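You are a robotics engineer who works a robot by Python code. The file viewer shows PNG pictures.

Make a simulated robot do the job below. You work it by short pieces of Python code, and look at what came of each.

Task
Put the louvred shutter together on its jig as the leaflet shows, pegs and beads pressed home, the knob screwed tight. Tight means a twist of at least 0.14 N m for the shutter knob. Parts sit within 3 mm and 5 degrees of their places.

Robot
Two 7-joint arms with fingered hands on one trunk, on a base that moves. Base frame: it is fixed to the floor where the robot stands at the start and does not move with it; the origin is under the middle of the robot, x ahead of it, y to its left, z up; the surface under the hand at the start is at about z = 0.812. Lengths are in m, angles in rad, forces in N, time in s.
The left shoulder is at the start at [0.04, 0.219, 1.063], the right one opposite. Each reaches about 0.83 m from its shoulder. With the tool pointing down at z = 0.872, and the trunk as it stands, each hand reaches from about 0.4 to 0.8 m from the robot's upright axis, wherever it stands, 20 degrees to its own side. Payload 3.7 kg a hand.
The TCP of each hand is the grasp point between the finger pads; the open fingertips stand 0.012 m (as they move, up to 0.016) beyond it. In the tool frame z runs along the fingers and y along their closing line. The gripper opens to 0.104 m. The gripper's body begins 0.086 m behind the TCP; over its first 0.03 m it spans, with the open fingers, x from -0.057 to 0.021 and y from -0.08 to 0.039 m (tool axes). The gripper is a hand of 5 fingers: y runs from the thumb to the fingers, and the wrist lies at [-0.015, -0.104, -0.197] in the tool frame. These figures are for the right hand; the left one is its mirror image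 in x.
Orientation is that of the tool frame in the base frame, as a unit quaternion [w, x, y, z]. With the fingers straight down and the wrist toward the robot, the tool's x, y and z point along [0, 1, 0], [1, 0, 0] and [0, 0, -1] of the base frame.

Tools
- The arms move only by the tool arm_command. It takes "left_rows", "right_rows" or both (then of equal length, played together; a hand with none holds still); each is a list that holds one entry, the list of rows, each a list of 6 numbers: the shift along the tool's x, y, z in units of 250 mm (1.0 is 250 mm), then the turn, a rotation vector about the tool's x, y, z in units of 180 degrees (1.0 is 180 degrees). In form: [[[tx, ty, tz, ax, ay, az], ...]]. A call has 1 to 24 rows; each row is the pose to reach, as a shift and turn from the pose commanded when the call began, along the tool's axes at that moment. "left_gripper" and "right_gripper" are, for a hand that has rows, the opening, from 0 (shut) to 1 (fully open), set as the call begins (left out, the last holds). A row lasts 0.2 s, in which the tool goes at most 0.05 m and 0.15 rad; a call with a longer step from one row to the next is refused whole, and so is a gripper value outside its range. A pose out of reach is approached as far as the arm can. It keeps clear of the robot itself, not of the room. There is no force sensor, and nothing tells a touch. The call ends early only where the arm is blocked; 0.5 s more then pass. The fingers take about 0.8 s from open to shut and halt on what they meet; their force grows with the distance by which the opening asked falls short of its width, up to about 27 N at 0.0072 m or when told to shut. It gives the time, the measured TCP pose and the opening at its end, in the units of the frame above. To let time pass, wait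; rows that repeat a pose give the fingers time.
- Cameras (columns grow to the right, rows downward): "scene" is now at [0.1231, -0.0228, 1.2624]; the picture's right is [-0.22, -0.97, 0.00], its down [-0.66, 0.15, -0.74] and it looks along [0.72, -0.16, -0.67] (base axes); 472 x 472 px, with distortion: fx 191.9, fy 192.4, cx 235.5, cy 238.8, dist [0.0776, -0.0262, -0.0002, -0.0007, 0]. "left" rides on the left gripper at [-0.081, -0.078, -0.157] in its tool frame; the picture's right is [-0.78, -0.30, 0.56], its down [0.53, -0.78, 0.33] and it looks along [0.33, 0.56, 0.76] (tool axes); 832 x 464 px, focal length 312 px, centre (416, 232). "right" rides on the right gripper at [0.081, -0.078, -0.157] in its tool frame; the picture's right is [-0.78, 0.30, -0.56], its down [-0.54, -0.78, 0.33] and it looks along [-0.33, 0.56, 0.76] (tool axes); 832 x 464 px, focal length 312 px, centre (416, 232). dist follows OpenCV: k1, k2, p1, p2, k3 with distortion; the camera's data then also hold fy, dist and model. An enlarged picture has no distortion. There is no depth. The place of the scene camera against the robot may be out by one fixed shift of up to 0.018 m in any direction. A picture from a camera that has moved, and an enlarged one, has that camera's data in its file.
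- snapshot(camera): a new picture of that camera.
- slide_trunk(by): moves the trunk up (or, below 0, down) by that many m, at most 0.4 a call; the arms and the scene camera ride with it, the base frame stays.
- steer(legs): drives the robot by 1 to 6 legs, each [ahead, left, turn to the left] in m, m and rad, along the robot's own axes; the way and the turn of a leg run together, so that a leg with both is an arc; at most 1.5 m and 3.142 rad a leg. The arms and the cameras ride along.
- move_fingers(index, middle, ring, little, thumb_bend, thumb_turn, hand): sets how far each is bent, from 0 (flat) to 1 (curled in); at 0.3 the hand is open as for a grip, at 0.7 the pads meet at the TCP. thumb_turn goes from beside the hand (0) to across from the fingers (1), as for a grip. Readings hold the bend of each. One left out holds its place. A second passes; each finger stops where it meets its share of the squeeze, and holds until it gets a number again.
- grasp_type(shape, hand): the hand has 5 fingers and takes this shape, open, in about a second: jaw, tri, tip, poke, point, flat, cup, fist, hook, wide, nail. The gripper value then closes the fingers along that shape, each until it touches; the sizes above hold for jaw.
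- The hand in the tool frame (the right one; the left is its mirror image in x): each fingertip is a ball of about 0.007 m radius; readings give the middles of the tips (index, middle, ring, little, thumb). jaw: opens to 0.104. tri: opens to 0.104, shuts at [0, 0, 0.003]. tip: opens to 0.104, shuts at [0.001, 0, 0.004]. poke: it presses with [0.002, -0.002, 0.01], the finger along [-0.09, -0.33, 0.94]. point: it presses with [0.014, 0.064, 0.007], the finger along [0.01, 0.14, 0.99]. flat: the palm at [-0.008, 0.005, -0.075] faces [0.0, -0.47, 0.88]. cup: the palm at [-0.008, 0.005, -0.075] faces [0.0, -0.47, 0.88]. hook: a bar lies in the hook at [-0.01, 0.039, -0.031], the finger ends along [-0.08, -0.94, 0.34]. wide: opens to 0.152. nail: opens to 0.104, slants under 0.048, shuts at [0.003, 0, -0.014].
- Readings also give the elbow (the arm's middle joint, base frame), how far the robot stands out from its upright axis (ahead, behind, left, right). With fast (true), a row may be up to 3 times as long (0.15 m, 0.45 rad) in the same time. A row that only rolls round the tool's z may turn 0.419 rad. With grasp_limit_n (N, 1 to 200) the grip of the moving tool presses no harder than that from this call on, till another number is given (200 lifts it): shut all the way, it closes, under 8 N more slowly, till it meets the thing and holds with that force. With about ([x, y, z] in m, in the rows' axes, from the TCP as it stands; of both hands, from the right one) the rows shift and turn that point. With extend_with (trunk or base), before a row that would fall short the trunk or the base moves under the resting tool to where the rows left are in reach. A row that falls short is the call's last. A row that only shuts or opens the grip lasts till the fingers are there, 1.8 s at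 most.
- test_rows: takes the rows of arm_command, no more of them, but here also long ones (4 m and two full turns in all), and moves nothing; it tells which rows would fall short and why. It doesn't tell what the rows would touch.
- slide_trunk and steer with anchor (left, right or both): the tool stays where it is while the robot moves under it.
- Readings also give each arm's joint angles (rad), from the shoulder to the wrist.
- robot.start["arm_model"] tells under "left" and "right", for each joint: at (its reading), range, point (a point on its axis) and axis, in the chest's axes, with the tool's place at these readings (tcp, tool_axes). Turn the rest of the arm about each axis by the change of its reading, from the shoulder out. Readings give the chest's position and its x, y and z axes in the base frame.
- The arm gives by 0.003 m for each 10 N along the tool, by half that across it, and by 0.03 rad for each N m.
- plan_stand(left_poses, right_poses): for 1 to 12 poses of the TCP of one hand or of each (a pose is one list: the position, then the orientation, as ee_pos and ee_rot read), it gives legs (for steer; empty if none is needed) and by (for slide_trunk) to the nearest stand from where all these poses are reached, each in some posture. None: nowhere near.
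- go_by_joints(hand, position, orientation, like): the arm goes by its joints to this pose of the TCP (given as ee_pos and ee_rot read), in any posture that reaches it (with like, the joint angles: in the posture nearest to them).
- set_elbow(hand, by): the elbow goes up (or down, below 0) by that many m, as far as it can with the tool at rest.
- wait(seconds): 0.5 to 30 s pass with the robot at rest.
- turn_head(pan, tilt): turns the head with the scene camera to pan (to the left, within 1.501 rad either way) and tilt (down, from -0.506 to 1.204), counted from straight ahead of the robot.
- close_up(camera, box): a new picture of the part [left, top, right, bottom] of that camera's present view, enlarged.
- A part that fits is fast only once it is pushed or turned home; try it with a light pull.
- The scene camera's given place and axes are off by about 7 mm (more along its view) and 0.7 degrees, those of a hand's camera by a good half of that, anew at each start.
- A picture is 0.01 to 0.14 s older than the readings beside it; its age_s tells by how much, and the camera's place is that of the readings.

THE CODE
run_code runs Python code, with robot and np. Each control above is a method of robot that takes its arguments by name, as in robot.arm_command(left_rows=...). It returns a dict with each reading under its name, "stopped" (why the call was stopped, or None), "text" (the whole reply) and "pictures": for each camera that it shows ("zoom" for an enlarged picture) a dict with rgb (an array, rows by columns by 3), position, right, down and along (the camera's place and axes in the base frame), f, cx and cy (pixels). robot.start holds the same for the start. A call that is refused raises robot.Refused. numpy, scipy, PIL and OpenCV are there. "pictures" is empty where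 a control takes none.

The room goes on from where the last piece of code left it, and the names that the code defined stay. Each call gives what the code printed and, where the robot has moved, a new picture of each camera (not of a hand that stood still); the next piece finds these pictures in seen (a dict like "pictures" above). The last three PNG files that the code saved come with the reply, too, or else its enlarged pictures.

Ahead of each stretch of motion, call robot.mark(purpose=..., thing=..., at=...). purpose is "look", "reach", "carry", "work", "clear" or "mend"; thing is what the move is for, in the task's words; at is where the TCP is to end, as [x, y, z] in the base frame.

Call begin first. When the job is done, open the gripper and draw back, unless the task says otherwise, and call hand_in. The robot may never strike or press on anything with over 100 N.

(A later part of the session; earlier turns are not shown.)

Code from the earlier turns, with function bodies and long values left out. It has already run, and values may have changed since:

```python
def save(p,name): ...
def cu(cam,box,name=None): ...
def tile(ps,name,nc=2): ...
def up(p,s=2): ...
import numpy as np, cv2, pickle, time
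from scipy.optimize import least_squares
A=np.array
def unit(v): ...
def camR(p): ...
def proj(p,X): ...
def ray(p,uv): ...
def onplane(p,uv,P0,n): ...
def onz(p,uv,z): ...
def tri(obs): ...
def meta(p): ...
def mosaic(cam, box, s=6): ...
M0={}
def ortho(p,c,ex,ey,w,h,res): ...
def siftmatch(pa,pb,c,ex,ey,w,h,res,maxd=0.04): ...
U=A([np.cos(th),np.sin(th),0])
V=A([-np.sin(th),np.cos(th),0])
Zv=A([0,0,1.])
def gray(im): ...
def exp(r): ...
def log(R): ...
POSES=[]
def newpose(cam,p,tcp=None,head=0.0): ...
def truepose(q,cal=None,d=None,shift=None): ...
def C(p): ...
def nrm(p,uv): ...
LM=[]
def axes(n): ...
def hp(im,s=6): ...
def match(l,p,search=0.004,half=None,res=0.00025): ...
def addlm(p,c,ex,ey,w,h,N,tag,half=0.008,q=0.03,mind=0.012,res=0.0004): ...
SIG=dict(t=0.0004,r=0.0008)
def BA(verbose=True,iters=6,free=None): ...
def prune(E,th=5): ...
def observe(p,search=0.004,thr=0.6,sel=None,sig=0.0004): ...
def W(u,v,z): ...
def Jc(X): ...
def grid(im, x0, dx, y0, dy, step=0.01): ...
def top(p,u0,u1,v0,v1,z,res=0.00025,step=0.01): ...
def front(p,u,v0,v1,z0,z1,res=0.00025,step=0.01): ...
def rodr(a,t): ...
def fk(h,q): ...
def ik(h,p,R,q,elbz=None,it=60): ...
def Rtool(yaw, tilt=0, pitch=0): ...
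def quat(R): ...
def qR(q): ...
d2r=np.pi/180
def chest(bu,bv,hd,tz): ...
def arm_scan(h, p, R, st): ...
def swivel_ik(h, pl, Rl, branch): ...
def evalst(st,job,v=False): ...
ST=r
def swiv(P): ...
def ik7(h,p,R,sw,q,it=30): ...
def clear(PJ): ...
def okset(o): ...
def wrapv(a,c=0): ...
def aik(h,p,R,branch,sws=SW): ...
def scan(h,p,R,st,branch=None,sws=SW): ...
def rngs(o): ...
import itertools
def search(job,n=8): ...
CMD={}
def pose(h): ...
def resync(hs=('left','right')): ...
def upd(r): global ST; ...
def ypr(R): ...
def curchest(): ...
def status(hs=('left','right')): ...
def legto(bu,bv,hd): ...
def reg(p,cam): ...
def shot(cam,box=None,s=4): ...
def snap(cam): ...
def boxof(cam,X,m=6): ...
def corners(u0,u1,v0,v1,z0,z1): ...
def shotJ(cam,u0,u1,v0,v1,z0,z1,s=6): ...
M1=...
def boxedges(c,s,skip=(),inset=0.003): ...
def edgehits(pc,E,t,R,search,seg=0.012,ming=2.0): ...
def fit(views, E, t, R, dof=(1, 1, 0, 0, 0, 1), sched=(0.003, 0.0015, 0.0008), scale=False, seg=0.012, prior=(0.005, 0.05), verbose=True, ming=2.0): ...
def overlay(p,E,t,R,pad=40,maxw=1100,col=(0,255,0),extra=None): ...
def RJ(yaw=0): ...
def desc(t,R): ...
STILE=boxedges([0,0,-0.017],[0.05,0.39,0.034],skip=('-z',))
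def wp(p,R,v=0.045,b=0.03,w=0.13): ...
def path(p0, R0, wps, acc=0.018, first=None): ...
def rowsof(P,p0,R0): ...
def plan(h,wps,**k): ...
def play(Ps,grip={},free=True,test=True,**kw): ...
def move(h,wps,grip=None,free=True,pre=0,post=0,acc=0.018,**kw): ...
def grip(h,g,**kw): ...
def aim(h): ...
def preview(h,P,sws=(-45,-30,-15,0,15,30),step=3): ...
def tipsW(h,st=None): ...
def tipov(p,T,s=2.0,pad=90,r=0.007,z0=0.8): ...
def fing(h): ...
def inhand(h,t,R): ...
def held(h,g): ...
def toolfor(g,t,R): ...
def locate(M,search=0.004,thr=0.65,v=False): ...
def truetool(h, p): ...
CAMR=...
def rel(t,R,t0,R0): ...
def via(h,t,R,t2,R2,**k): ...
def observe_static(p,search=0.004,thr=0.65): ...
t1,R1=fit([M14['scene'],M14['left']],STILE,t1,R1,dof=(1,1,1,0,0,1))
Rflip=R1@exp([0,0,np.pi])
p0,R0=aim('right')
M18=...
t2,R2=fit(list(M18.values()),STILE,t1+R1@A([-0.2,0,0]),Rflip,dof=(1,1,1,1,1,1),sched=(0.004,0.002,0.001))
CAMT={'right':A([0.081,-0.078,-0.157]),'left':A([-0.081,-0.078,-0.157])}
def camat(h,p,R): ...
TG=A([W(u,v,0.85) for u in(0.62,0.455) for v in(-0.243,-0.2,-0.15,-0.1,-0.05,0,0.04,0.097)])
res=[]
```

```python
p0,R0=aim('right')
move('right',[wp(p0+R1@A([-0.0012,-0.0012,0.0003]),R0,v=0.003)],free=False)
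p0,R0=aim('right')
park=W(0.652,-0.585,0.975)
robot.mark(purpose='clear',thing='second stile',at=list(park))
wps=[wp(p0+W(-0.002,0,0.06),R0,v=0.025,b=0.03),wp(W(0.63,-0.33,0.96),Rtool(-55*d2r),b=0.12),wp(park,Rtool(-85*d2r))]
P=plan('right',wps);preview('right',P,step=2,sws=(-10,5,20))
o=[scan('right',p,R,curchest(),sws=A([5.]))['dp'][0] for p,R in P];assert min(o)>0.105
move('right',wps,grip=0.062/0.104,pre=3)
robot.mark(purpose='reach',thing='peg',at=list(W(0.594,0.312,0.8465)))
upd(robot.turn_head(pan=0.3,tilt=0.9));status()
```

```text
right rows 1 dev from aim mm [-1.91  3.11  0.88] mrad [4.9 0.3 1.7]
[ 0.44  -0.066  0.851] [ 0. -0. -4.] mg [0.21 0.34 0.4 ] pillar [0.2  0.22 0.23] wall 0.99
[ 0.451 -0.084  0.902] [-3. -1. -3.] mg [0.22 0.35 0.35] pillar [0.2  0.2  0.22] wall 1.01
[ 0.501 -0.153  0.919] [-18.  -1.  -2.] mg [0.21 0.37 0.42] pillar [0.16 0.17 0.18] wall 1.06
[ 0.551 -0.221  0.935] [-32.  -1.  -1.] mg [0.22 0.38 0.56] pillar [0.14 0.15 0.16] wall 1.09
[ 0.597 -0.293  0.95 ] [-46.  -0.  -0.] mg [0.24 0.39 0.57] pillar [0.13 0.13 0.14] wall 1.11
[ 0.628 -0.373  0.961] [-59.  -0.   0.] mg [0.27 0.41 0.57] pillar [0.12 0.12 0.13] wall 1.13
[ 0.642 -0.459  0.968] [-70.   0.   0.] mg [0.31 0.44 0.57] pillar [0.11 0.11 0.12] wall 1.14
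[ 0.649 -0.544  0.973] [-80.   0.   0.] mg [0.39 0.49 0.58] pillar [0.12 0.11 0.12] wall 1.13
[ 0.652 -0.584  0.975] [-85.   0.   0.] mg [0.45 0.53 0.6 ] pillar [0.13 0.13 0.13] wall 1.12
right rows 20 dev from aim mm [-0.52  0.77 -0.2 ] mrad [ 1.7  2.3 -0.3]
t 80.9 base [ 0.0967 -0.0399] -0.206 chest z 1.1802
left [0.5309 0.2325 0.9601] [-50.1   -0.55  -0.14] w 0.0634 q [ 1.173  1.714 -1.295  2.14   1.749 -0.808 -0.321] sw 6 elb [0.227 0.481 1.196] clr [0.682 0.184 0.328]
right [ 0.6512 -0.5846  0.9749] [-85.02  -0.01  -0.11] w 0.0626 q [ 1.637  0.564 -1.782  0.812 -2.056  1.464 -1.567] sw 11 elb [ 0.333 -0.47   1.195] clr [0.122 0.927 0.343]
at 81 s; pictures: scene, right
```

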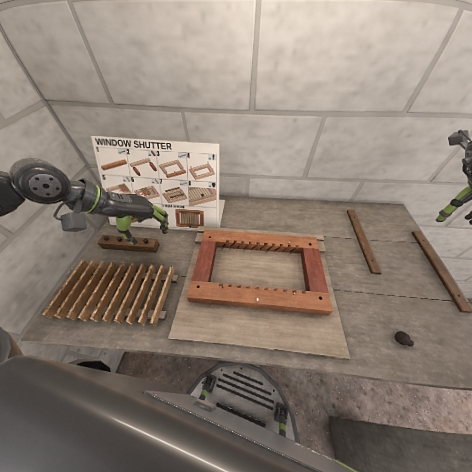

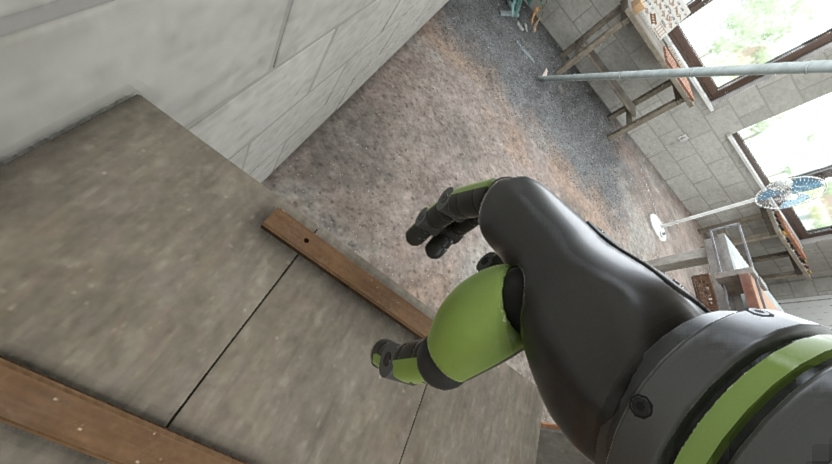

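```python
M19={'scene':shot('scene',[40,205,440,360],6),'left':shot('left',[370,0,832,464],3)}
# drop landmarks now under the frame
for l in LM:
    u,v,z=Jc(l['X'])
    if l['tag']=='zjig' and (0.40<u<0.475 or (u>0.4 and (v>0.06 or v<-0.21))): l['live']=False
locate(M19,v=True)
V19=list(M19.values())
t1,R1=fit(V19,STILE,t1,R1,dof=(1,1,1,0,0,1));print(desc(t1,R1))
t2,R2=fit(V19,STILE,t1+R1@A([-0.2,0,0]),R1,dof=(1,1,1,0,0,1));print(rel(t2,R2,t1,R1))
def circ(c,r,n=16,ax=2):
    a=np.linspace(0,2*np.pi,n+1);P=A(c)+r*np.c_[np.cos(a),np.sin(a),0*a];return [(P[i],P[i+1],None,None) for i in range(n)]
save(top(M19['scene'],0.40,0.68,-0.31,0.16,0.846,0.0003),'a.png')
tile([top(p,0.57,0.62,0.28,0.48,0.847,0.00015) for p in(M19['scene'],M0['left'],M1['left'],M0['scene'])],'b.png',1)
```

```text
scene 205; left 75; obs 4799 median err/sig 0.24 bad 26
scene [ 0.4079 -0.7537 -0.2675  8.4225 -5.3444 -1.6715] sd [1.7 3.1 3.5 0.3 0.5 0.5]
left [-0.3582 -1.059   6.2378 -0.0007  1.1847 -1.6519] sd [0.5 0.3 0.6 0.5 0.4 0.5]
right [  1.3631  -2.1547  -2.5284  -3.3647  -0.572  -13.3838] sd [0.4 0.3 0.5 0.5 0.4 0.5]
shift [ 2.9411  1.9398 -2.8709] {'zjig': (np.float64(0.8121), np.float64(0.7)), 'zstile': (np.float64(0.846), np.float64(0.7)), 'ztab': (np.float64(0.8001), np.float64(0.7))}
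scene corr [-0.09 -0.38  0.04] [0.1 0.1 0. ]; left corr [-0.82 -1.18  0.11] [-1.1  0.3 -0. ]; 
fit n [69, 52] inl 0.91 mad 0.068 sd [0.13 0.07 0.15 0.29] 
(array([637.08, -72.88, 845.85]), array([0.24, 0.  , 0.  ]))
fit n [74, 38] inl 0.95 mad 0.069 sd [0.03 0.05 0.09 0.22] 
(array([-200.15,    0.43,   -0.12]), array([0.02, 0.  , 0.  ]))
at 81 s; pictures: a.png, b.png
```

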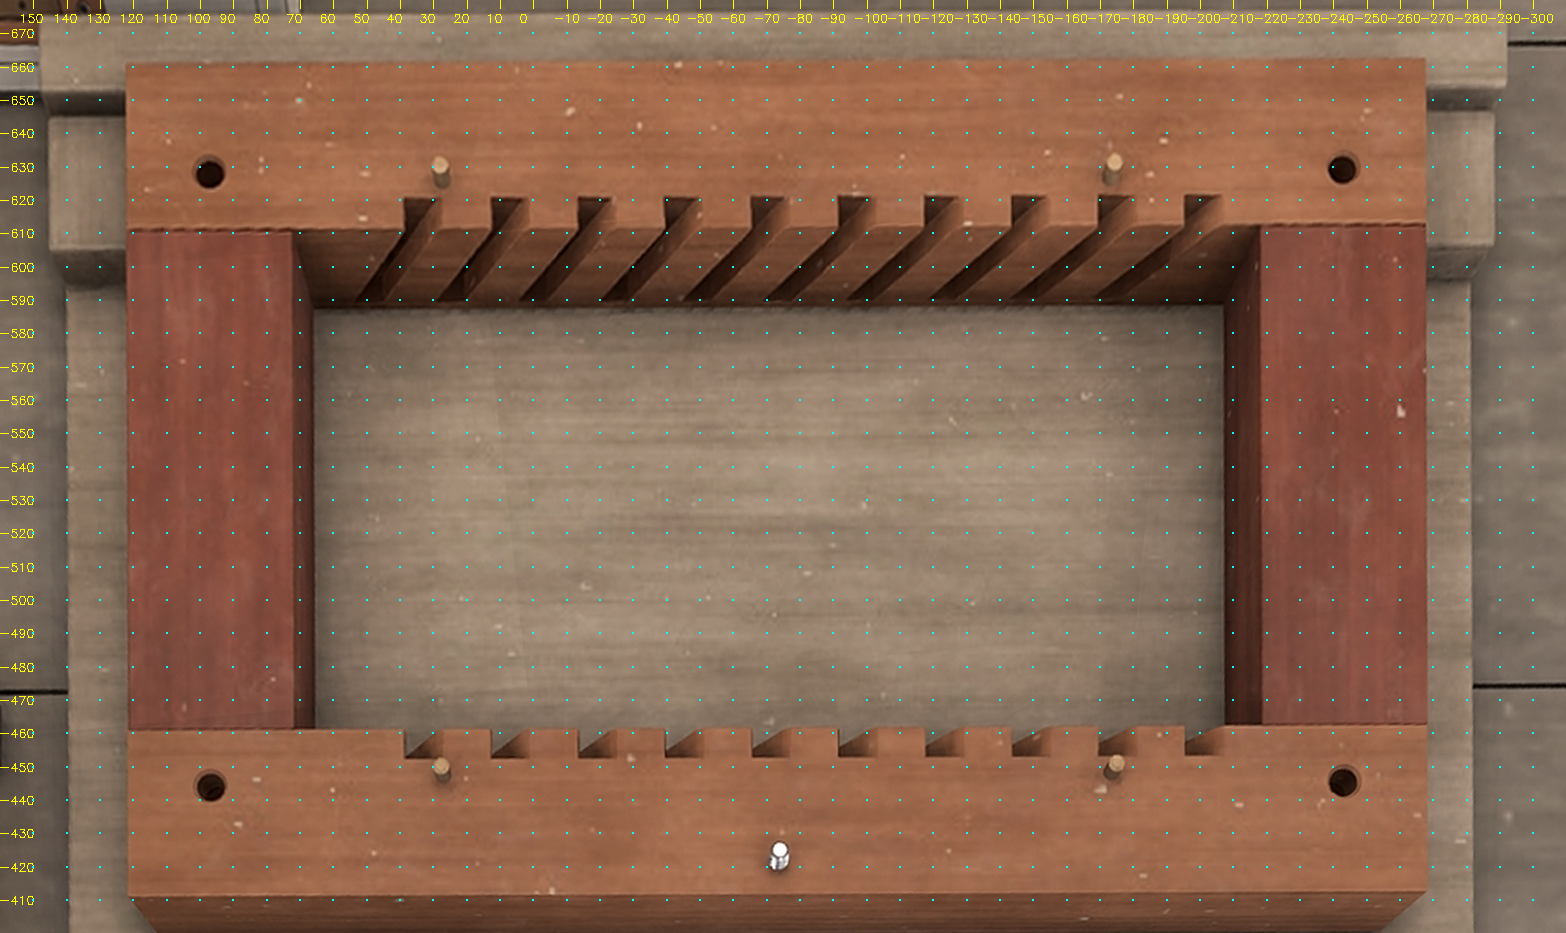

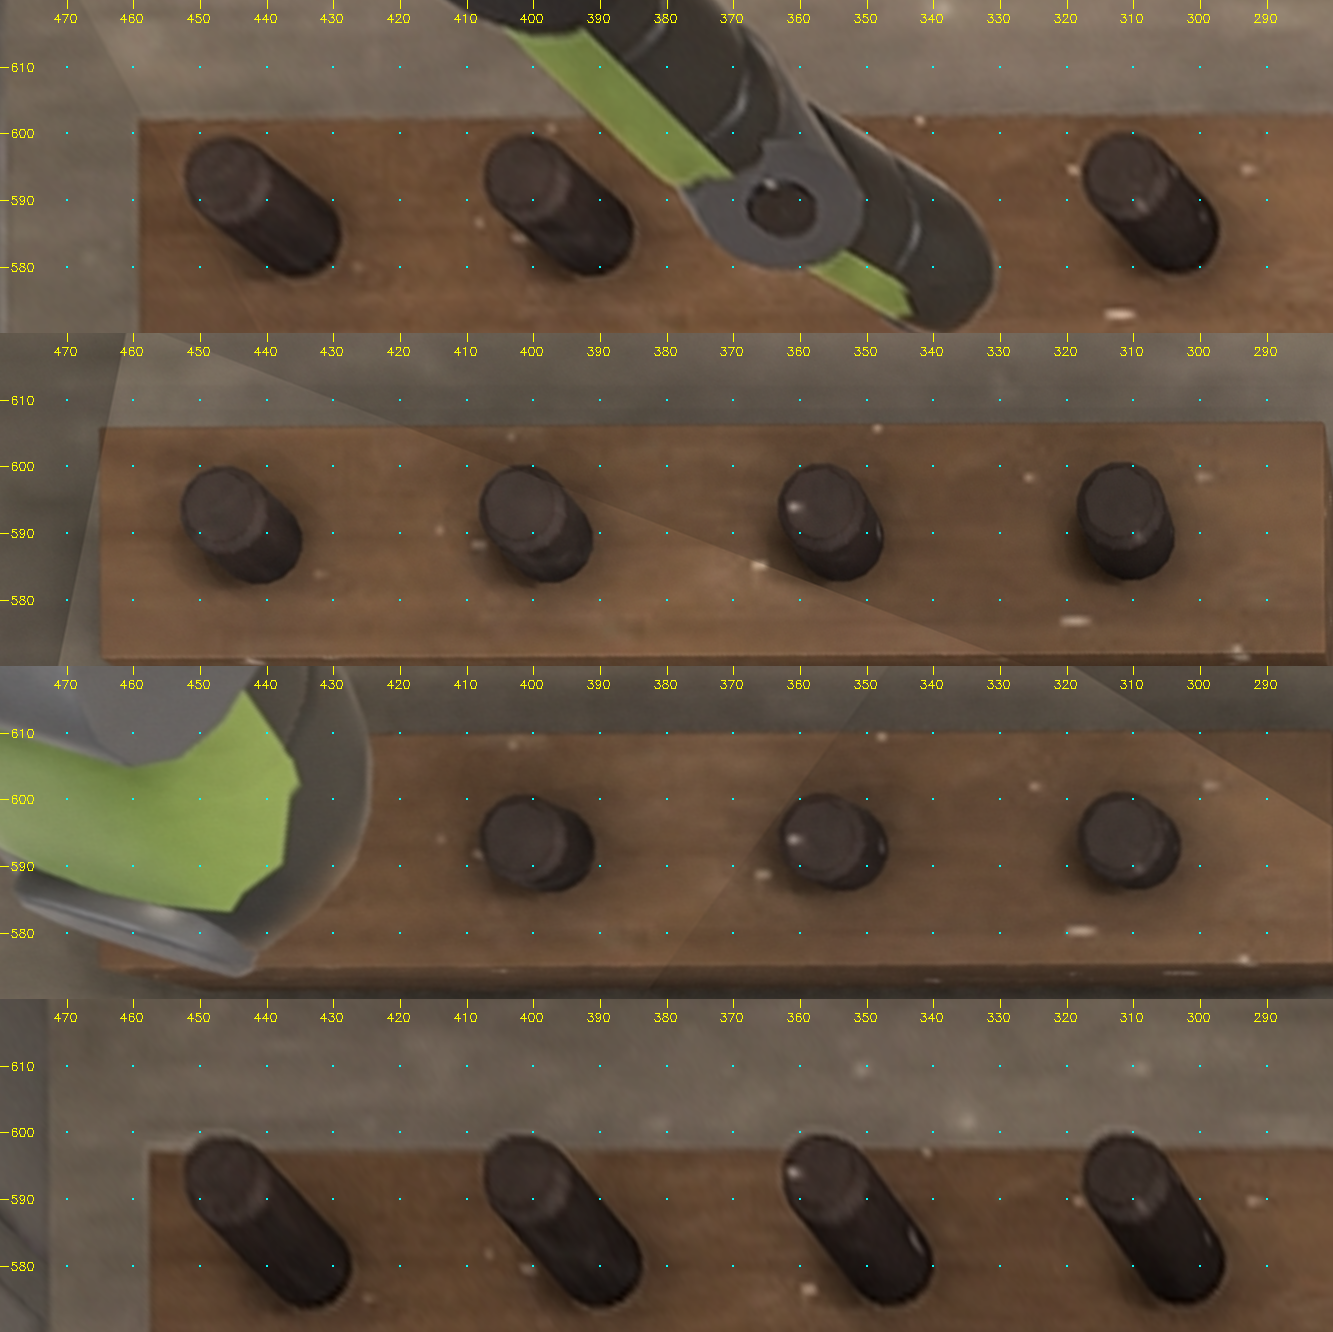

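```python
addlm(M0['left'],W(0.592,0.372,0.833),-V,-U,0.17,0.028,14,'zhold',half=0.005,q=0.005,mind=0.008)
PEGS=[W(0.5944,0.3120,0.847),W(0.5941,0.3570,0.847),W(0.5939,0.4019,0.847),W(0.5937,0.4469,0.847)]
LM[:]=[l for l in LM if l['tag']!='zhold' or min(np.linalg.norm((l['X']-p)[:2]) for p in PEGS)>0.016]
for p in(M0['scene'],M1['left'],M1['scene'],M19['scene']): print(observe(p,0.003,0.6,sel=[l for l in LM if l['tag']=='zhold']))
def cyl(pc,t,R,r,z0,z1,top=True,bot=True,rb=None,rt=None):
    # silhouette of a cylinder about the part's z, as this camera sees it
    c=R.T@(pc['position']-t);a0=np.arctan2(c[1],c[0]);E=[]
    pt=lambda a,z,r_:A([r_*np.cos(a),r_*np.sin(a),z])
    for s in(-1,1): E.append((pt(a0+s*np.pi/2,z0+0.001,r),pt(a0+s*np.pi/2,z1-0.001,r),None,None))
    an=np.linspace(-1.3,1.3,7)
    if bot: E+=[(pt(a0+a,z0,rb or r),pt(a0+b,z0,rb or r),None,None) for a,b in zip(an[:-1],an[1:])]
    if top: E+=[(pt(a0+np.pi+a,z1,rt or r),pt(a0+np.pi+b,z1,rt or r),None,None) for a,b in zip(an[:-1],an[1:])]
    return E
def pegE(p,t,R,shaft=None):
    pc=C(p);E=cyl(pc,t,R,0.0065,-0.014,-0.001)
    if shaft: E+=cyl(pc,t,R,PR,-0.014-shaft,-0.022,top=False)
    return E
E=BA(False);print([np.round(l['X'][2],4) for l in LM if l['tag']=='zhold'])
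Vs=[M19['scene'],M0['left'],M1['left'],M0['scene']]
for i in range(4):
    PEGS[i],_=fit(Vs,[pegE(p,PEGS[i],RJ()) for p in Vs],PEGS[i],RJ(),dof=(1,1,1,0,0,0),sched=(0.001,0.0006),seg=0.004,verbose=False);print(Jc(PEGS[i]))
Rpk=Rtool(-50*d2r)
def pegtool(i,dz=0): return PEGS[i]+Rpk@A([0,-0.0012,0])+[0,0,-0.0002+dz]
robot.mark(purpose='reach',thing='peg',at=list(pegtool(0)))
wps=[wp(pegtool(0,0.06),Rpk,b=0.03),wp(pegtool(0,0.02),Rpk,v=0.025)]
preview('left',plan('left',wps))
move('left',wps,grip=0.026/0.104,grasp_limit_n=12);status(['left']);fing('left')
```

```text
(3, array([0.9518, 0.6613, 0.    ]))
(3, array([-0.2226,  0.1356,  0.    ]))
(3, array([0.5075, 0.299 , 0.    ]))
(3, array([0.3433, 0.2687, 0.    ]))
[np.float64(0.834), np.float64(0.8341), np.float64(0.8338)]
[0.5949 0.3121 0.8471]
[0.5947 0.357  0.8472]
[0.5945 0.4021 0.8472]
[0.5942 0.4471 0.8473]
[0.57  0.285 0.926] [-50.   0.  -0.] mg [0.44 0.65 0.65 0.39 0.65 0.57] pillar [0.68 0.68 0.68 0.68 0.68 0.68] wall 0.19
[0.592 0.312 0.867] [-50.   0.   0.] mg [0.52 0.72 0.85 0.85 0.84 0.5 ] pillar [0.68 0.68 0.68 0.68 0.68 0.68] wall 0.2
left rows 6 dev from aim mm [-0.38 -0.64 -1.96] mrad [ 7.2  3.4 -1.3]
t 82.5 base [ 0.0967 -0.0399] -0.206 chest z 1.1802
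left [0.5938 0.3124 0.8649] [-50.08   0.44   0.12] w 0.0248 q [ 1.042  1.552 -1.408  1.672  2.014 -0.698 -0.838] sw 15 elb [0.272 0.472 1.17 ] clr [0.682 0.193 0.235]
   w 0.0248 bend [0.6, 0.6, 0.95, 0.96, 0.61, 1.0] tips [[-8.5, 19.7, 4.0], [10.1, 19.7, 4.5], [24.9, -7.5, -55.1], [37.6, -7.8, -60.3], [-0.2, -20.9, 2.9]]
at 82 s; pictures: scene, left
```

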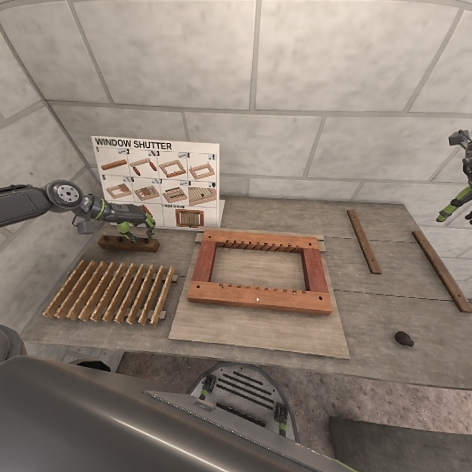

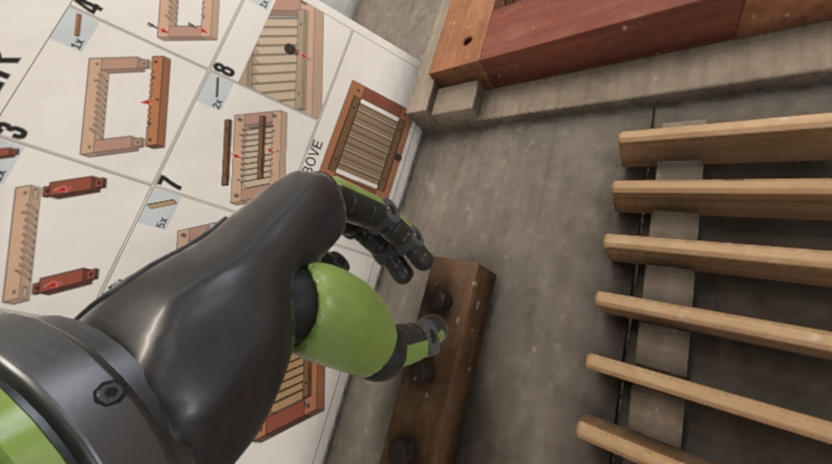

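```python
def resect(p,search=0.003,thr=0.65,quiet=False):
    q=POSES[p['pid']];ob=[]
    for l in LM:
        if l['live'] and len(l['obs'])>=2:
            m=match(l,p,search)
            if m and m[1]>thr: ob.append((l['X'],m[0]))
    if len(ob)<3: print('resect: only',len(ob));return
    X=A([o[0] for o in ob]);y=A([o[1] for o in ob]);sg=np.r_[[SIG['t']]*3,[SIG['r']]*3]
    def f(d):
        R,t=truepose(q,d=d*sg);c=(X-t)@R;e=(c[:,:2]/c[:,2:]-y)/np.hypot(0.0003,0.0001/c[:,2:])
        n=np.linalg.norm(e,axis=1,keepdims=True)+1e-9;e=e/n*np.sqrt(np.log1p(n**2/2)*2)
        return np.r_[e.ravel(),d]
    r=least_squares(f,q['d']/sg);q['d']=r.x*sg
    if not quiet: print(q['cam'],'resect n',len(ob),'corr',np.round(Jc(q['d'][:3])*1000,2),np.round(Jc(q['d'][3:])*1000,1),'med %.2f'%np.median(abs(r.fun[:-6])))
t=time.time()
m=shot('left',[140,0,832,464],2.5); resect(m); print(time.time()-t)
p,R=truetool('left',m);print(Jc(p),ypr(R))
tp,_=fit([m],pegE(m,PEGS[0],RJ()),PEGS[0],RJ(),dof=(1,1,0,0,0,0),sched=(0.002,0.001),seg=0.004,ming=1.0);print(Jc(tp))
save(overlay(m,pegE(m,PEGS[0],RJ()),PEGS[0],RJ(),pad=120,maxw=700),'a.png')
```

```text
left resect n 35 corr [ 0.44 -0.66  0.97] [-0.7 -0.5  0. ] med 0.24
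11.866771221160889
[0.5942 0.3117 0.8659] [-50.0992   0.3515   0.0401]
fit n [16] inl 0.56 mad 0.162 sd [0.12 0.1 ] 
[0.5943 0.312  0.8471]
at 82 s; pictures: a.png
```

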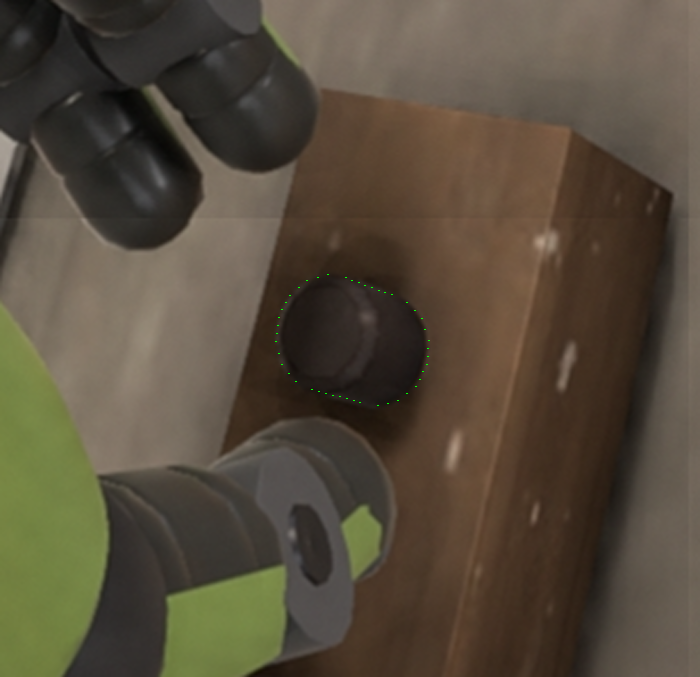

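```python
move('left',[via('left',p,R,pegtool(0),Rpk,v=0.012)],grip=0.018/0.104);fing('left');status(['left'])
grip('left',0.0);fing('left')
m=shot('left',[330,200,520,390],5)
save(overlay(m,pegE(m,PEGS[0],RJ()),PEGS[0],RJ(),pad=260,maxw=900),'a.png')
```

```text
left rows 2 dev from aim mm [ 0.26 -0.24  2.91] mrad [-5.6  2.7 -1.7]
   w 0.0191 bend [0.63, 0.63, 0.95, 0.96, 0.62, 1.0] tips [[-9.0, 17.2, 4.0], [9.0, 16.2, 4.5], [24.9, -7.5, -55.1], [36.2, -7.1, -61.8], [0.2, -17.2, 3.5]]
t 83.4 base [ 0.0967 -0.0399] -0.206 chest z 1.1802
left [0.594  0.3134 0.8488] [-50.08  -0.05  -0.25] w 0.0191 q [ 1.007  1.532 -1.428  1.635  2.066 -0.658 -0.906] sw 17 elb [0.277 0.47  1.166] clr [0.682 0.195 0.216]
left rows 1 dev from aim mm [-1.4  -0.67  1.3 ] mrad [0. 0. 0.]
   w 0.0066 bend [0.67, 0.7, 0.98, 0.99, 0.66, 1.0] tips [[-9.4, 10.7, 3.8], [9.5, 7.3, 3.8], [25.3, -6.6, -60.0], [36.0, -8.0, -66.0], [-1.4, -10.3, 2.0]]
at 85 s; pictures: scene, left, a.png
```

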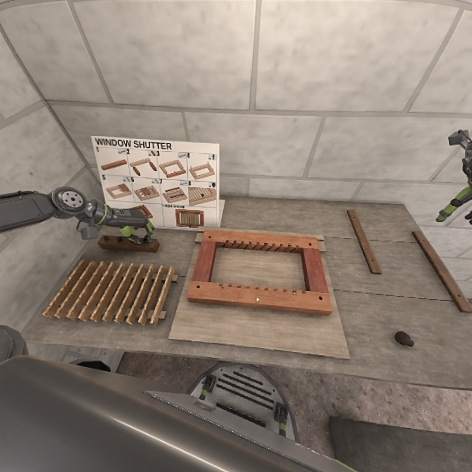

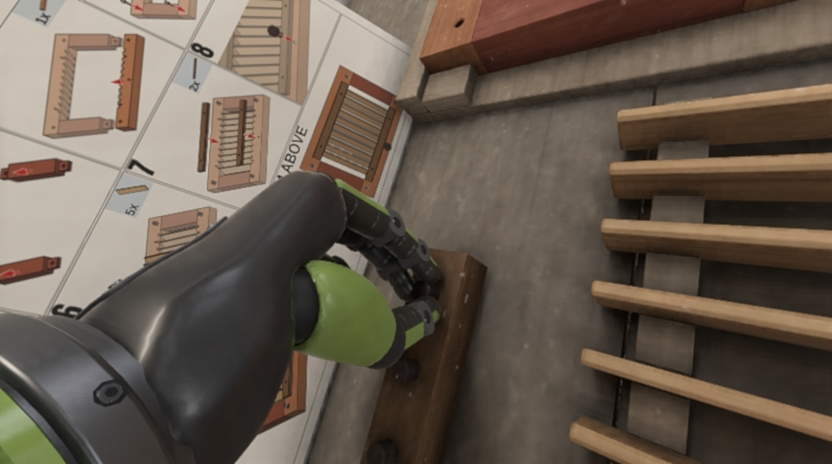

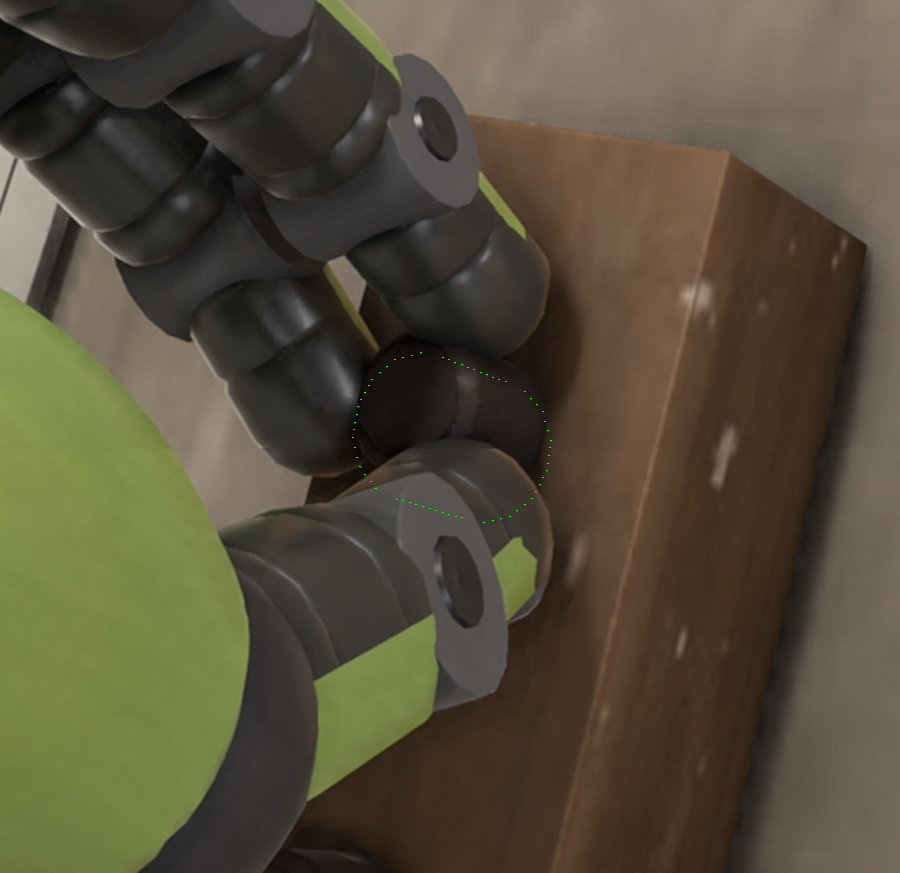

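```python
m=shot('left',[140,0,832,464],2.5);resect(m)
p,R=truetool('left',m);print(Jc(p),ypr(R),Jc(pose('left')[0]),Jc(CMD['left'][0]))
tp,_=fit([m],pegE(m,PEGS[0],RJ()),PEGS[0],RJ(),dof=(1,1,0,0,0,0),sched=(0.002,0.001),seg=0.004,ming=1.0);print(Jc(tp),R.T@(PEGS[0]-p))
ms=shotJ('scene',0.56,0.63,0.27,0.36,0.83,0.88)
tile([overlay(m,pegE(m,PEGS[0],RJ()),PEGS[0],RJ(),pad=120,maxw=700),overlay(ms,pegE(ms,PEGS[0],RJ()),PEGS[0],RJ(),pad=70,maxw=700)],'a.png')
```

```text
left resect n 33 corr [-0.57  1.45 -0.31] [-0.7  0.9  0.4] med 0.28
[0.592  0.3142 0.8498] [-50.1201  -0.1301  -0.2796] [0.5926 0.3127 0.8501] [0.5918 0.3135 0.8482]
fit n [14] inl 0.64 mad 0.215 sd [0.11 0.15] 
[0.5946 0.3113 0.8471] [0.0009 0.0035 0.0027]
at 85 s; pictures: a.png
```

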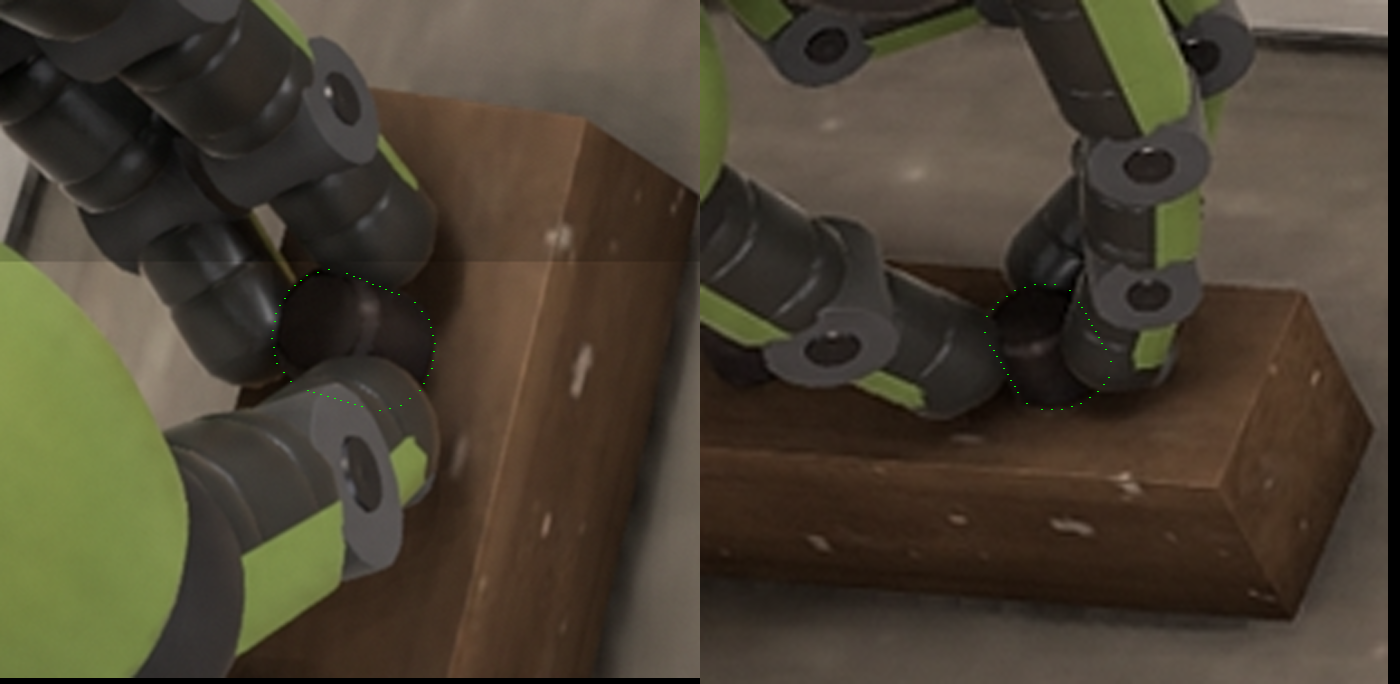

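```python
LOG=[]
def logpose(h,m,tag=''):
    p,R=truetool(h,m);LOG.append(dict(h=h,cmd=CMD[h],true=(p,R),q=A(ST[h+'_joint angles']),tag=tag,chest=curchest()));print('true',np.round(Jc(p)*1000,1),np.round(ypr(R),2),'true-cmd',np.round(Jc(p-CMD[h][0])*1000,2),np.round(Jc(log(R@CMD[h][1].T))*1000,1));return p,R
def pegtool(i,dz=0): return PEGS[i]+Rpk@A([0,-0.0012,0])+[0,0,-0.0008+dz]
move('left',[via('left',p,R,pegtool(0),Rpk,v=0.002)],grip=0.016/0.104,pre=1);fing('left')
m=shot('left',[140,0,832,464],2.5);resect(m);p,R=logpose('left',m);print(R.T@(PEGS[0]-p))
save(overlay(m,pegE(m,PEGS[0],RJ()),PEGS[0],RJ(),pad=120,maxw=600),'a.png')
```

```text
left rows 4 dev from aim mm [-0.12 -0.37  1.33] mrad [ 7.5 -5.1 -2.1]
   w 0.0149 bend [0.64, 0.64, 0.95, 0.96, 0.64, 1.0] tips [[-8.5, 15.1, 3.2], [9.2, 14.3, 3.4], [25.0, -6.9, -54.8], [37.3, -8.6, -62.4], [-0.5, -16.4, 2.5]]
left resect n 29 corr [ 0.78  0.22 -1.02] [ 0.9 -0.2 -0.9] med 0.26
true [596.8 312.1 845.6] [-50.13   0.15   0.37] true-cmd [ 2.82 -0.24  0.89] [ 2.  -1.1 -6.7]
[-0.0014 -0.0012 -0.0015]
at 87 s; pictures: scene, left, a.png
```

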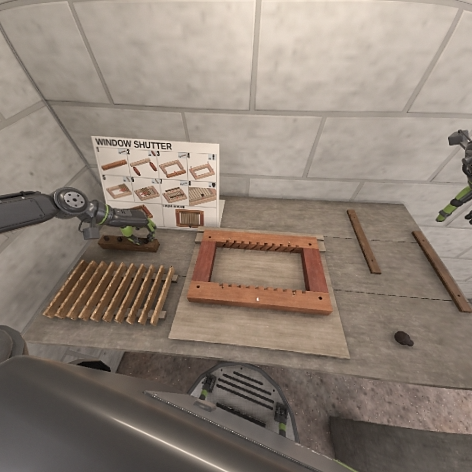

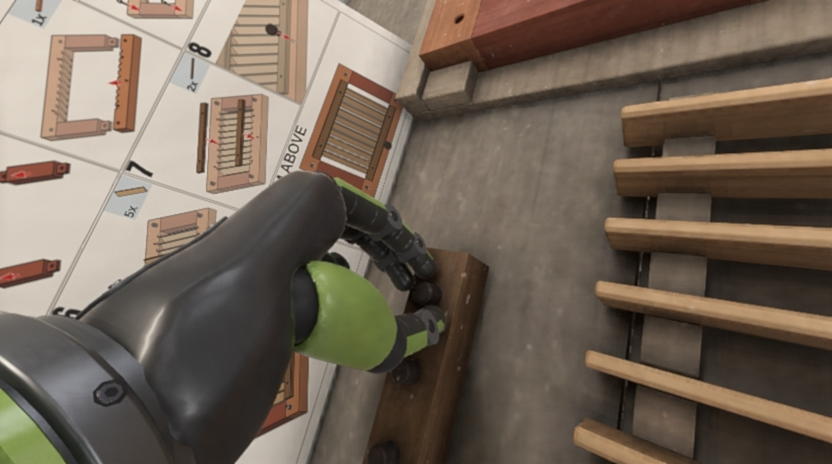

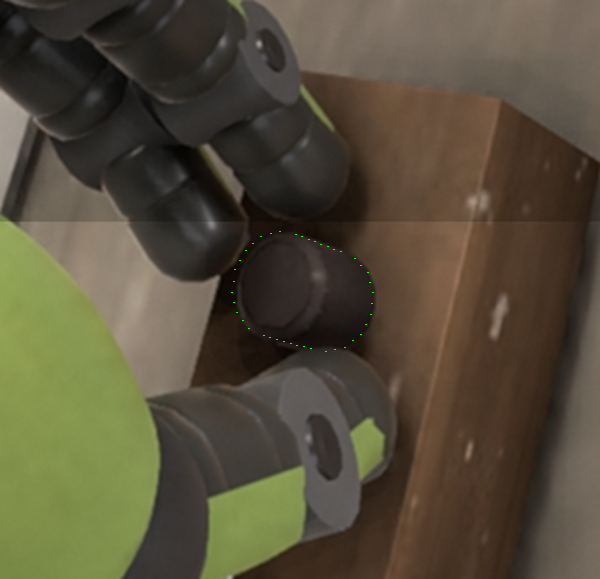

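```python
grip('left',0.0);fing('left')
robot.mark(purpose='carry',thing='peg',at=list(t1+R1@A([-0.008,0.17,0.013])))
p0,R0=aim('left')
move('left',[wp(p0+[0,0,0.03],R0,v=0.012,b=0.005),wp(p0+[0,0,0.058],R0,v=0.02)]);fing('left')
m=shot('left',[140,0,832,464],2.5);resect(m);p,R=logpose('left',m)
mz=shot('left',[370,240,500,370],6)
ms=shotJ('scene',0.56,0.63,0.27,0.36,0.84,0.92)
tile([mz,up(ms,1.6)],'a.png')
```

```text
left rows 1 dev from aim mm [0.89 1.79 0.8 ] mrad [0. 0. 0.]
   w 0.0003 bend [0.66, 0.7, 0.95, 0.96, 0.69, 1.0] tips [[-9.1, 10.1, 5.1], [9.9, 6.9, 4.7], [25.0, -6.9, -54.8], [37.3, -8.6, -62.4], [-1.3, -13.6, 4.2]]
left rows 5 dev from aim mm [-1.24 -0.44 -1.5 ] mrad [-2.7  1.  -0. ]
   w 0.0003 bend [0.65, 0.72, 1.0, 1.0, 0.7, 1.0] tips [[-10.2, 10.9, 4.5], [9.9, 2.8, 1.6], [25.0, -6.3, -64.9], [37.2, -5.6, -70.1], [1.6, -8.5, 3.6]]
left resect n 59 corr [ 0.65 -0.89 -1.78] [0.6 0.7 0. ] med 0.28
true [595.4 310.5 901.3] [-50.13   0.07   0.36] true-cmd [ 1.45 -1.79 -1.37] [ 0.9 -1.8 -6.7]
at 89 s; pictures: scene, left, a.png
```

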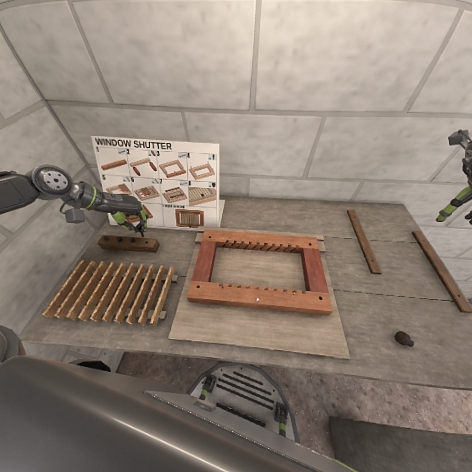

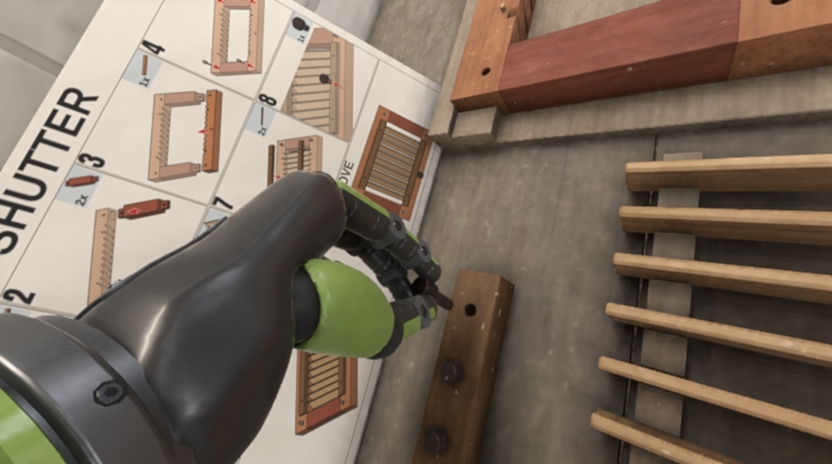

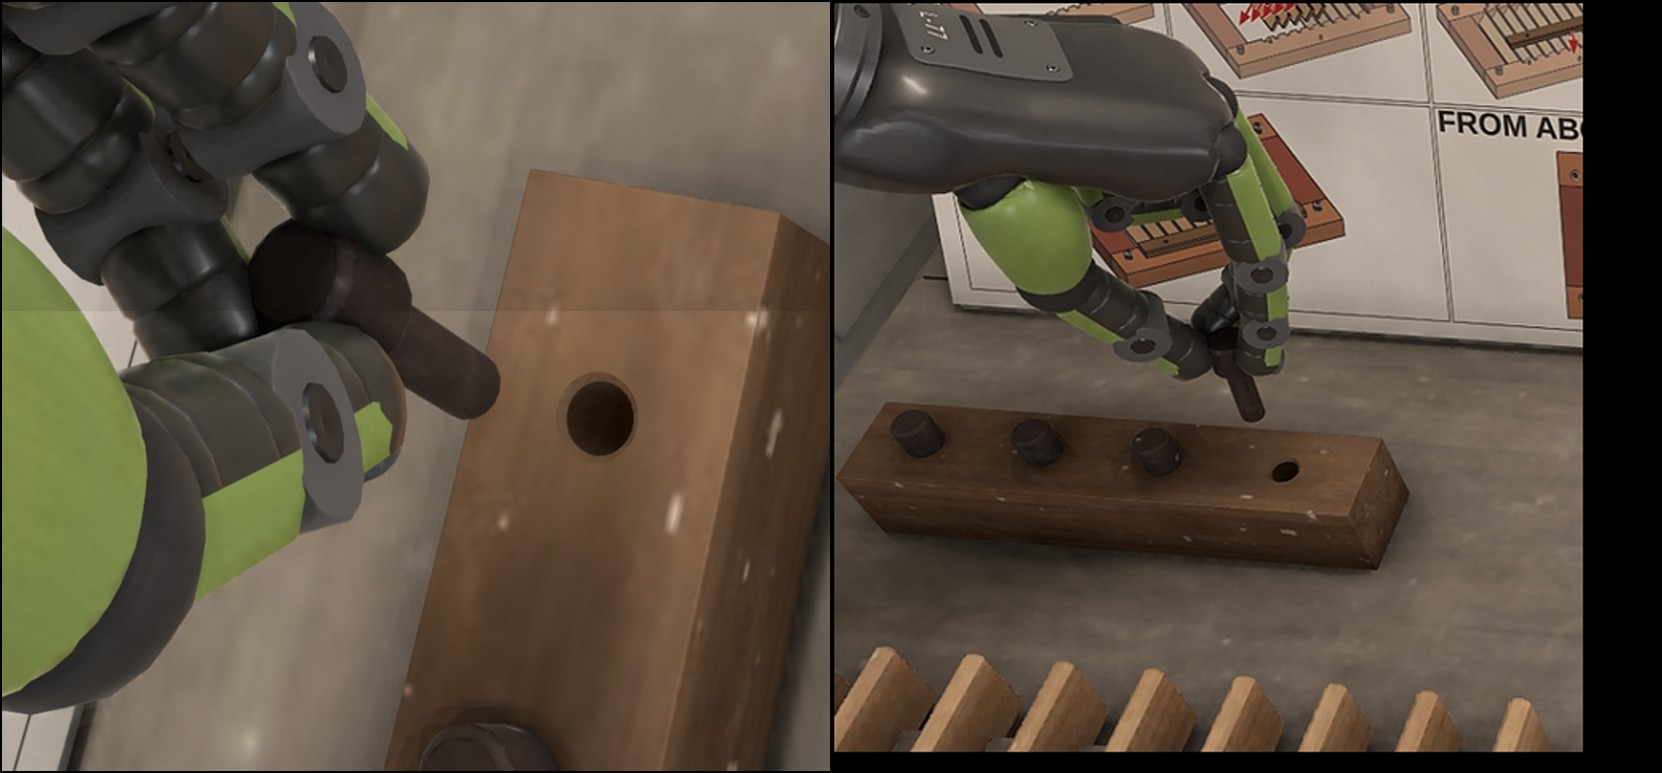

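```python
resect(ms)
PR=0.004;PL=0.024;HH=0.013
def pegE(p,t,R,shaft=None,head=True):
    pc=C(p);E=cyl(pc,t,R,0.0065,-HH,-0.001) if head else []
    if shaft: E+=cyl(pc,t,R,PR,-HH-shaft+0.001,-HH-0.006,top=False)
    return E
top_,e=tri([(C(mz),[292,268]),(C(ms),A([1226-832,340])/1.6)]);tip_,e2=tri([(C(mz),[468,385]),(C(ms),A([1252-832,412])/1.6)])
print(Jc(top_),e,Jc(tip_),e2,np.linalg.norm(top_-tip_))
def Rz2(z): z=unit(z);x=unit(U-z*(U@z));return np.stack([x,np.cross(z,x),z],1)
def fitpeg(Vs,t,R,dof=(1,1,1,1,1,0),sched=(0.0015,0.001,0.0006),**k):
    for s in sched: t,R=fit(Vs,[pegE(p,t,R,PL) for p in Vs],t,R,dof=dof,sched=(s,),seg=0.004,ming=1.0,verbose=(s==sched[-1]),**k)
    return t,R
for PL in(0.022,0.024,0.026):
    tp,Rp=fitpeg([mz,ms],top_,Rz2(top_-tip_),prior=(0.005,0.2));print(PL,Jc(tp),Jc(Rp[:,2]),'tool',R.T@(tp-p),R.T@-Rp[:,2])
PL=0.024;tp,Rp=fitpeg([mz,ms],top_,Rz2(top_-tip_),prior=(0.005,0.2))
tile([overlay(v,pegE(v,tp,Rp,PL),tp,Rp,pad=60,maxw=700) for v in(mz,ms)],'a.png')
```

```text
scene resect n 7 corr [0.11 0.   0.  ] [ 0.1  0.  -0.2] med 0.17
[0.5967 0.3073 0.9029] [0.0003 0.0003] [0.5963 0.3131 0.8646] [0. 0.] 0.03876817077485256
fit n [19, 26] inl 0.80 mad 0.100 sd [0.15 0.11 0.16 5.33 5.55] 
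0.022 [0.5966 0.3074 0.9031] [-0.0066 -0.1459  0.9893] tool [-0.0011  0.0031 -0.0018] [ 0.0924 -0.1066  0.99  ]
fit n [17, 28] inl 0.76 mad 0.127 sd [ 0.28  0.16  0.25  6.12 11.16] 
0.024 [0.5968 0.3075 0.903 ] [ 0.0052 -0.1412  0.99  ] tool [-0.0009  0.0032 -0.0017] [ 0.0803 -0.1105  0.9906]
fit n [21, 27] inl 0.81 mad 0.140 sd [0.18 0.15 0.2  5.42 5.12] 
0.026 [0.5978 0.3084 0.9021] [ 0.0394 -0.1185  0.9922] tool [ 0.0004  0.0032 -0.0007] [ 0.0395 -0.115   0.9926]
fit n [17, 28] inl 0.76 mad 0.127 sd [ 0.28  0.16  0.25  6.12 11.16]
at 89 s; pictures: a.png
```

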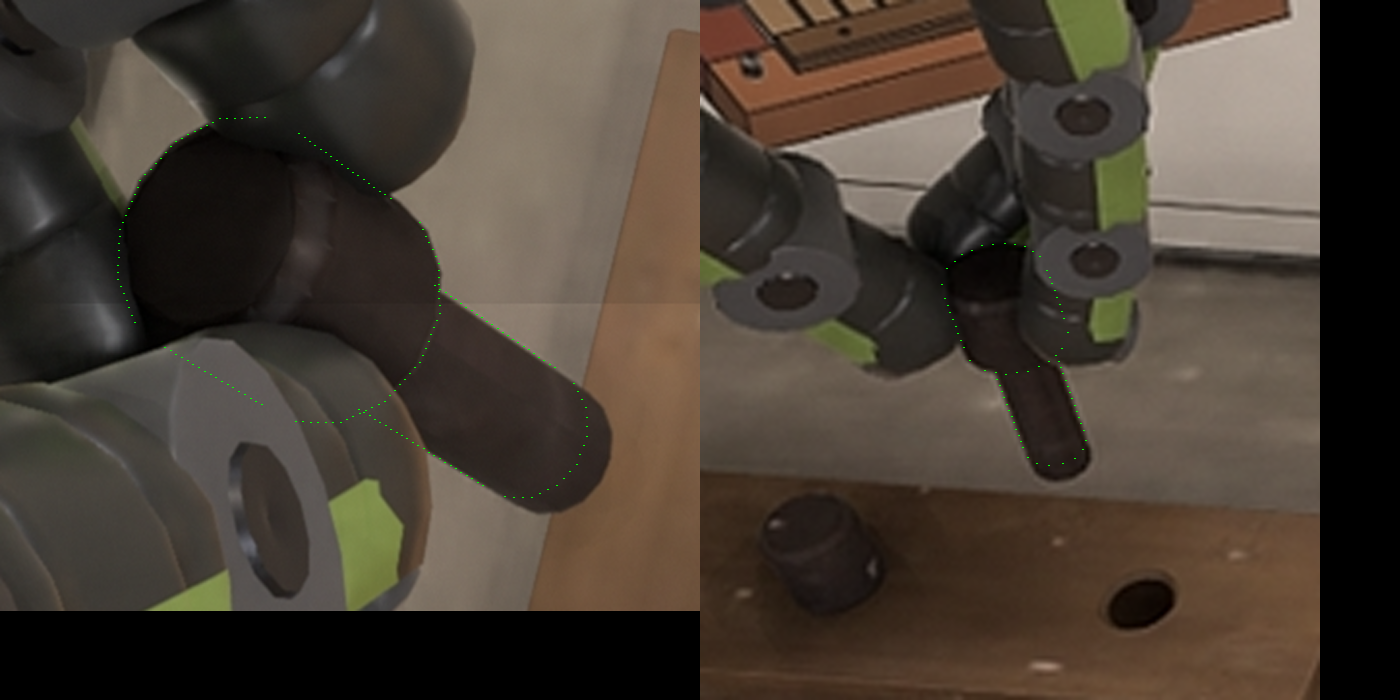

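```python
PR=0.0039;PL=0.027
def pegE(p,t,R,shaft=None,head=True):
    pc=C(p);E=cyl(pc,t,R,0.0065,-HH,-0.001) if head else []
    if shaft: E+=cyl(pc,t,R,PR,-HH-shaft+0.002,-HH-0.006,top=False,bot=False)+cyl(pc,t,R,0.003,-HH-shaft,0,top=False)[2:]
    return E
tp,Rp=fitpeg([mz,ms],top_,Rz2(top_-tip_),prior=(0.005,0.2));print(Jc(tp),Jc(Rp[:,2]))
tile([overlay(v,pegE(v,tp,Rp,PL),tp,Rp,pad=60,maxw=500) for v in(mz,ms)],'a.png')
HOLES={k:t1+R1@A([x,y,0]) for k,(x,y) in dict(FL=(-0.008,0.17),FR=(-0.008,-0.17),NL=(-0.192,0.1703),NR=(-0.192,-0.1697)).items()}
def upright(z):
    a=np.cross(z,Zv);return exp(unit(a)*np.arcsin(min(1,np.linalg.norm(a)))) if np.linalg.norm(a)>1e-9 else np.eye(3)
def pegwp(h,tp,Rp,hole,dz,dyaw=0,**k):
    # tip dz above the hole, peg upright
    R2_=exp([0,0,dyaw])@upright(Rp[:,2])@Rp
    return via(h,tp,Rp,hole+[0,0,dz+HH+PL],R2_,**k)
gp=(R.T@(tp-p),R.T@Rp)
wps=[pegwp('left',tp,Rp,HOLES['FL']+V*0.01,0.028,-10*d2r,b=0.02),pegwp('left',tp,Rp,HOLES['FL'],0.012,-10*d2r,v=0.012,b=0.003),pegwp('left',tp,Rp,HOLES['FL'],0.005,-10*d2r,v=0.005)]
preview('left',plan('left',wps))
move('left',wps);fing('left')
```

```text
fit n [21, 24] inl 0.87 mad 0.108 sd [0.15 0.11 0.15 4.65 4.79] 
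[0.5974 0.308  0.9025] [ 0.0275 -0.1261  0.9916]
[0.606 0.235 0.907] [-54.  -2.  -1.] mg [0.53 0.73 0.73 0.73 0.23 0.46] pillar [0.68 0.68 0.68 0.68 0.68 0.68] wall 0.2
[0.624 0.121 0.912] [-59.  -6.  -3.] mg [0.63 0.72 0.72 0.72 0.53 0.08] pillar [0.68 0.68 0.68 0.68 0.68 0.68] wall 0.24
[0.626 0.102 0.891] [-60.  -6.  -3.] mg [0.69 0.75 0.75 0.75 0.59 0.12] pillar [0.68 0.68 0.68 0.68 0.68 0.68] wall 0.25
left rows 9 dev from aim mm [ 2.02  0.71 -0.62] mrad [-1.9  4.2  2.3]
   w 0.0003 bend [0.63, 0.71, 1.0, 1.0, 0.69, 1.0] tips [[-9.2, 12.1, 5.6], [9.4, 4.6, 1.9], [25.5, -4.9, -65.2], [36.7, -6.3, -70.2], [-0.6, -8.3, 3.1]]
at 91 s; pictures: scene, left, a.png
```

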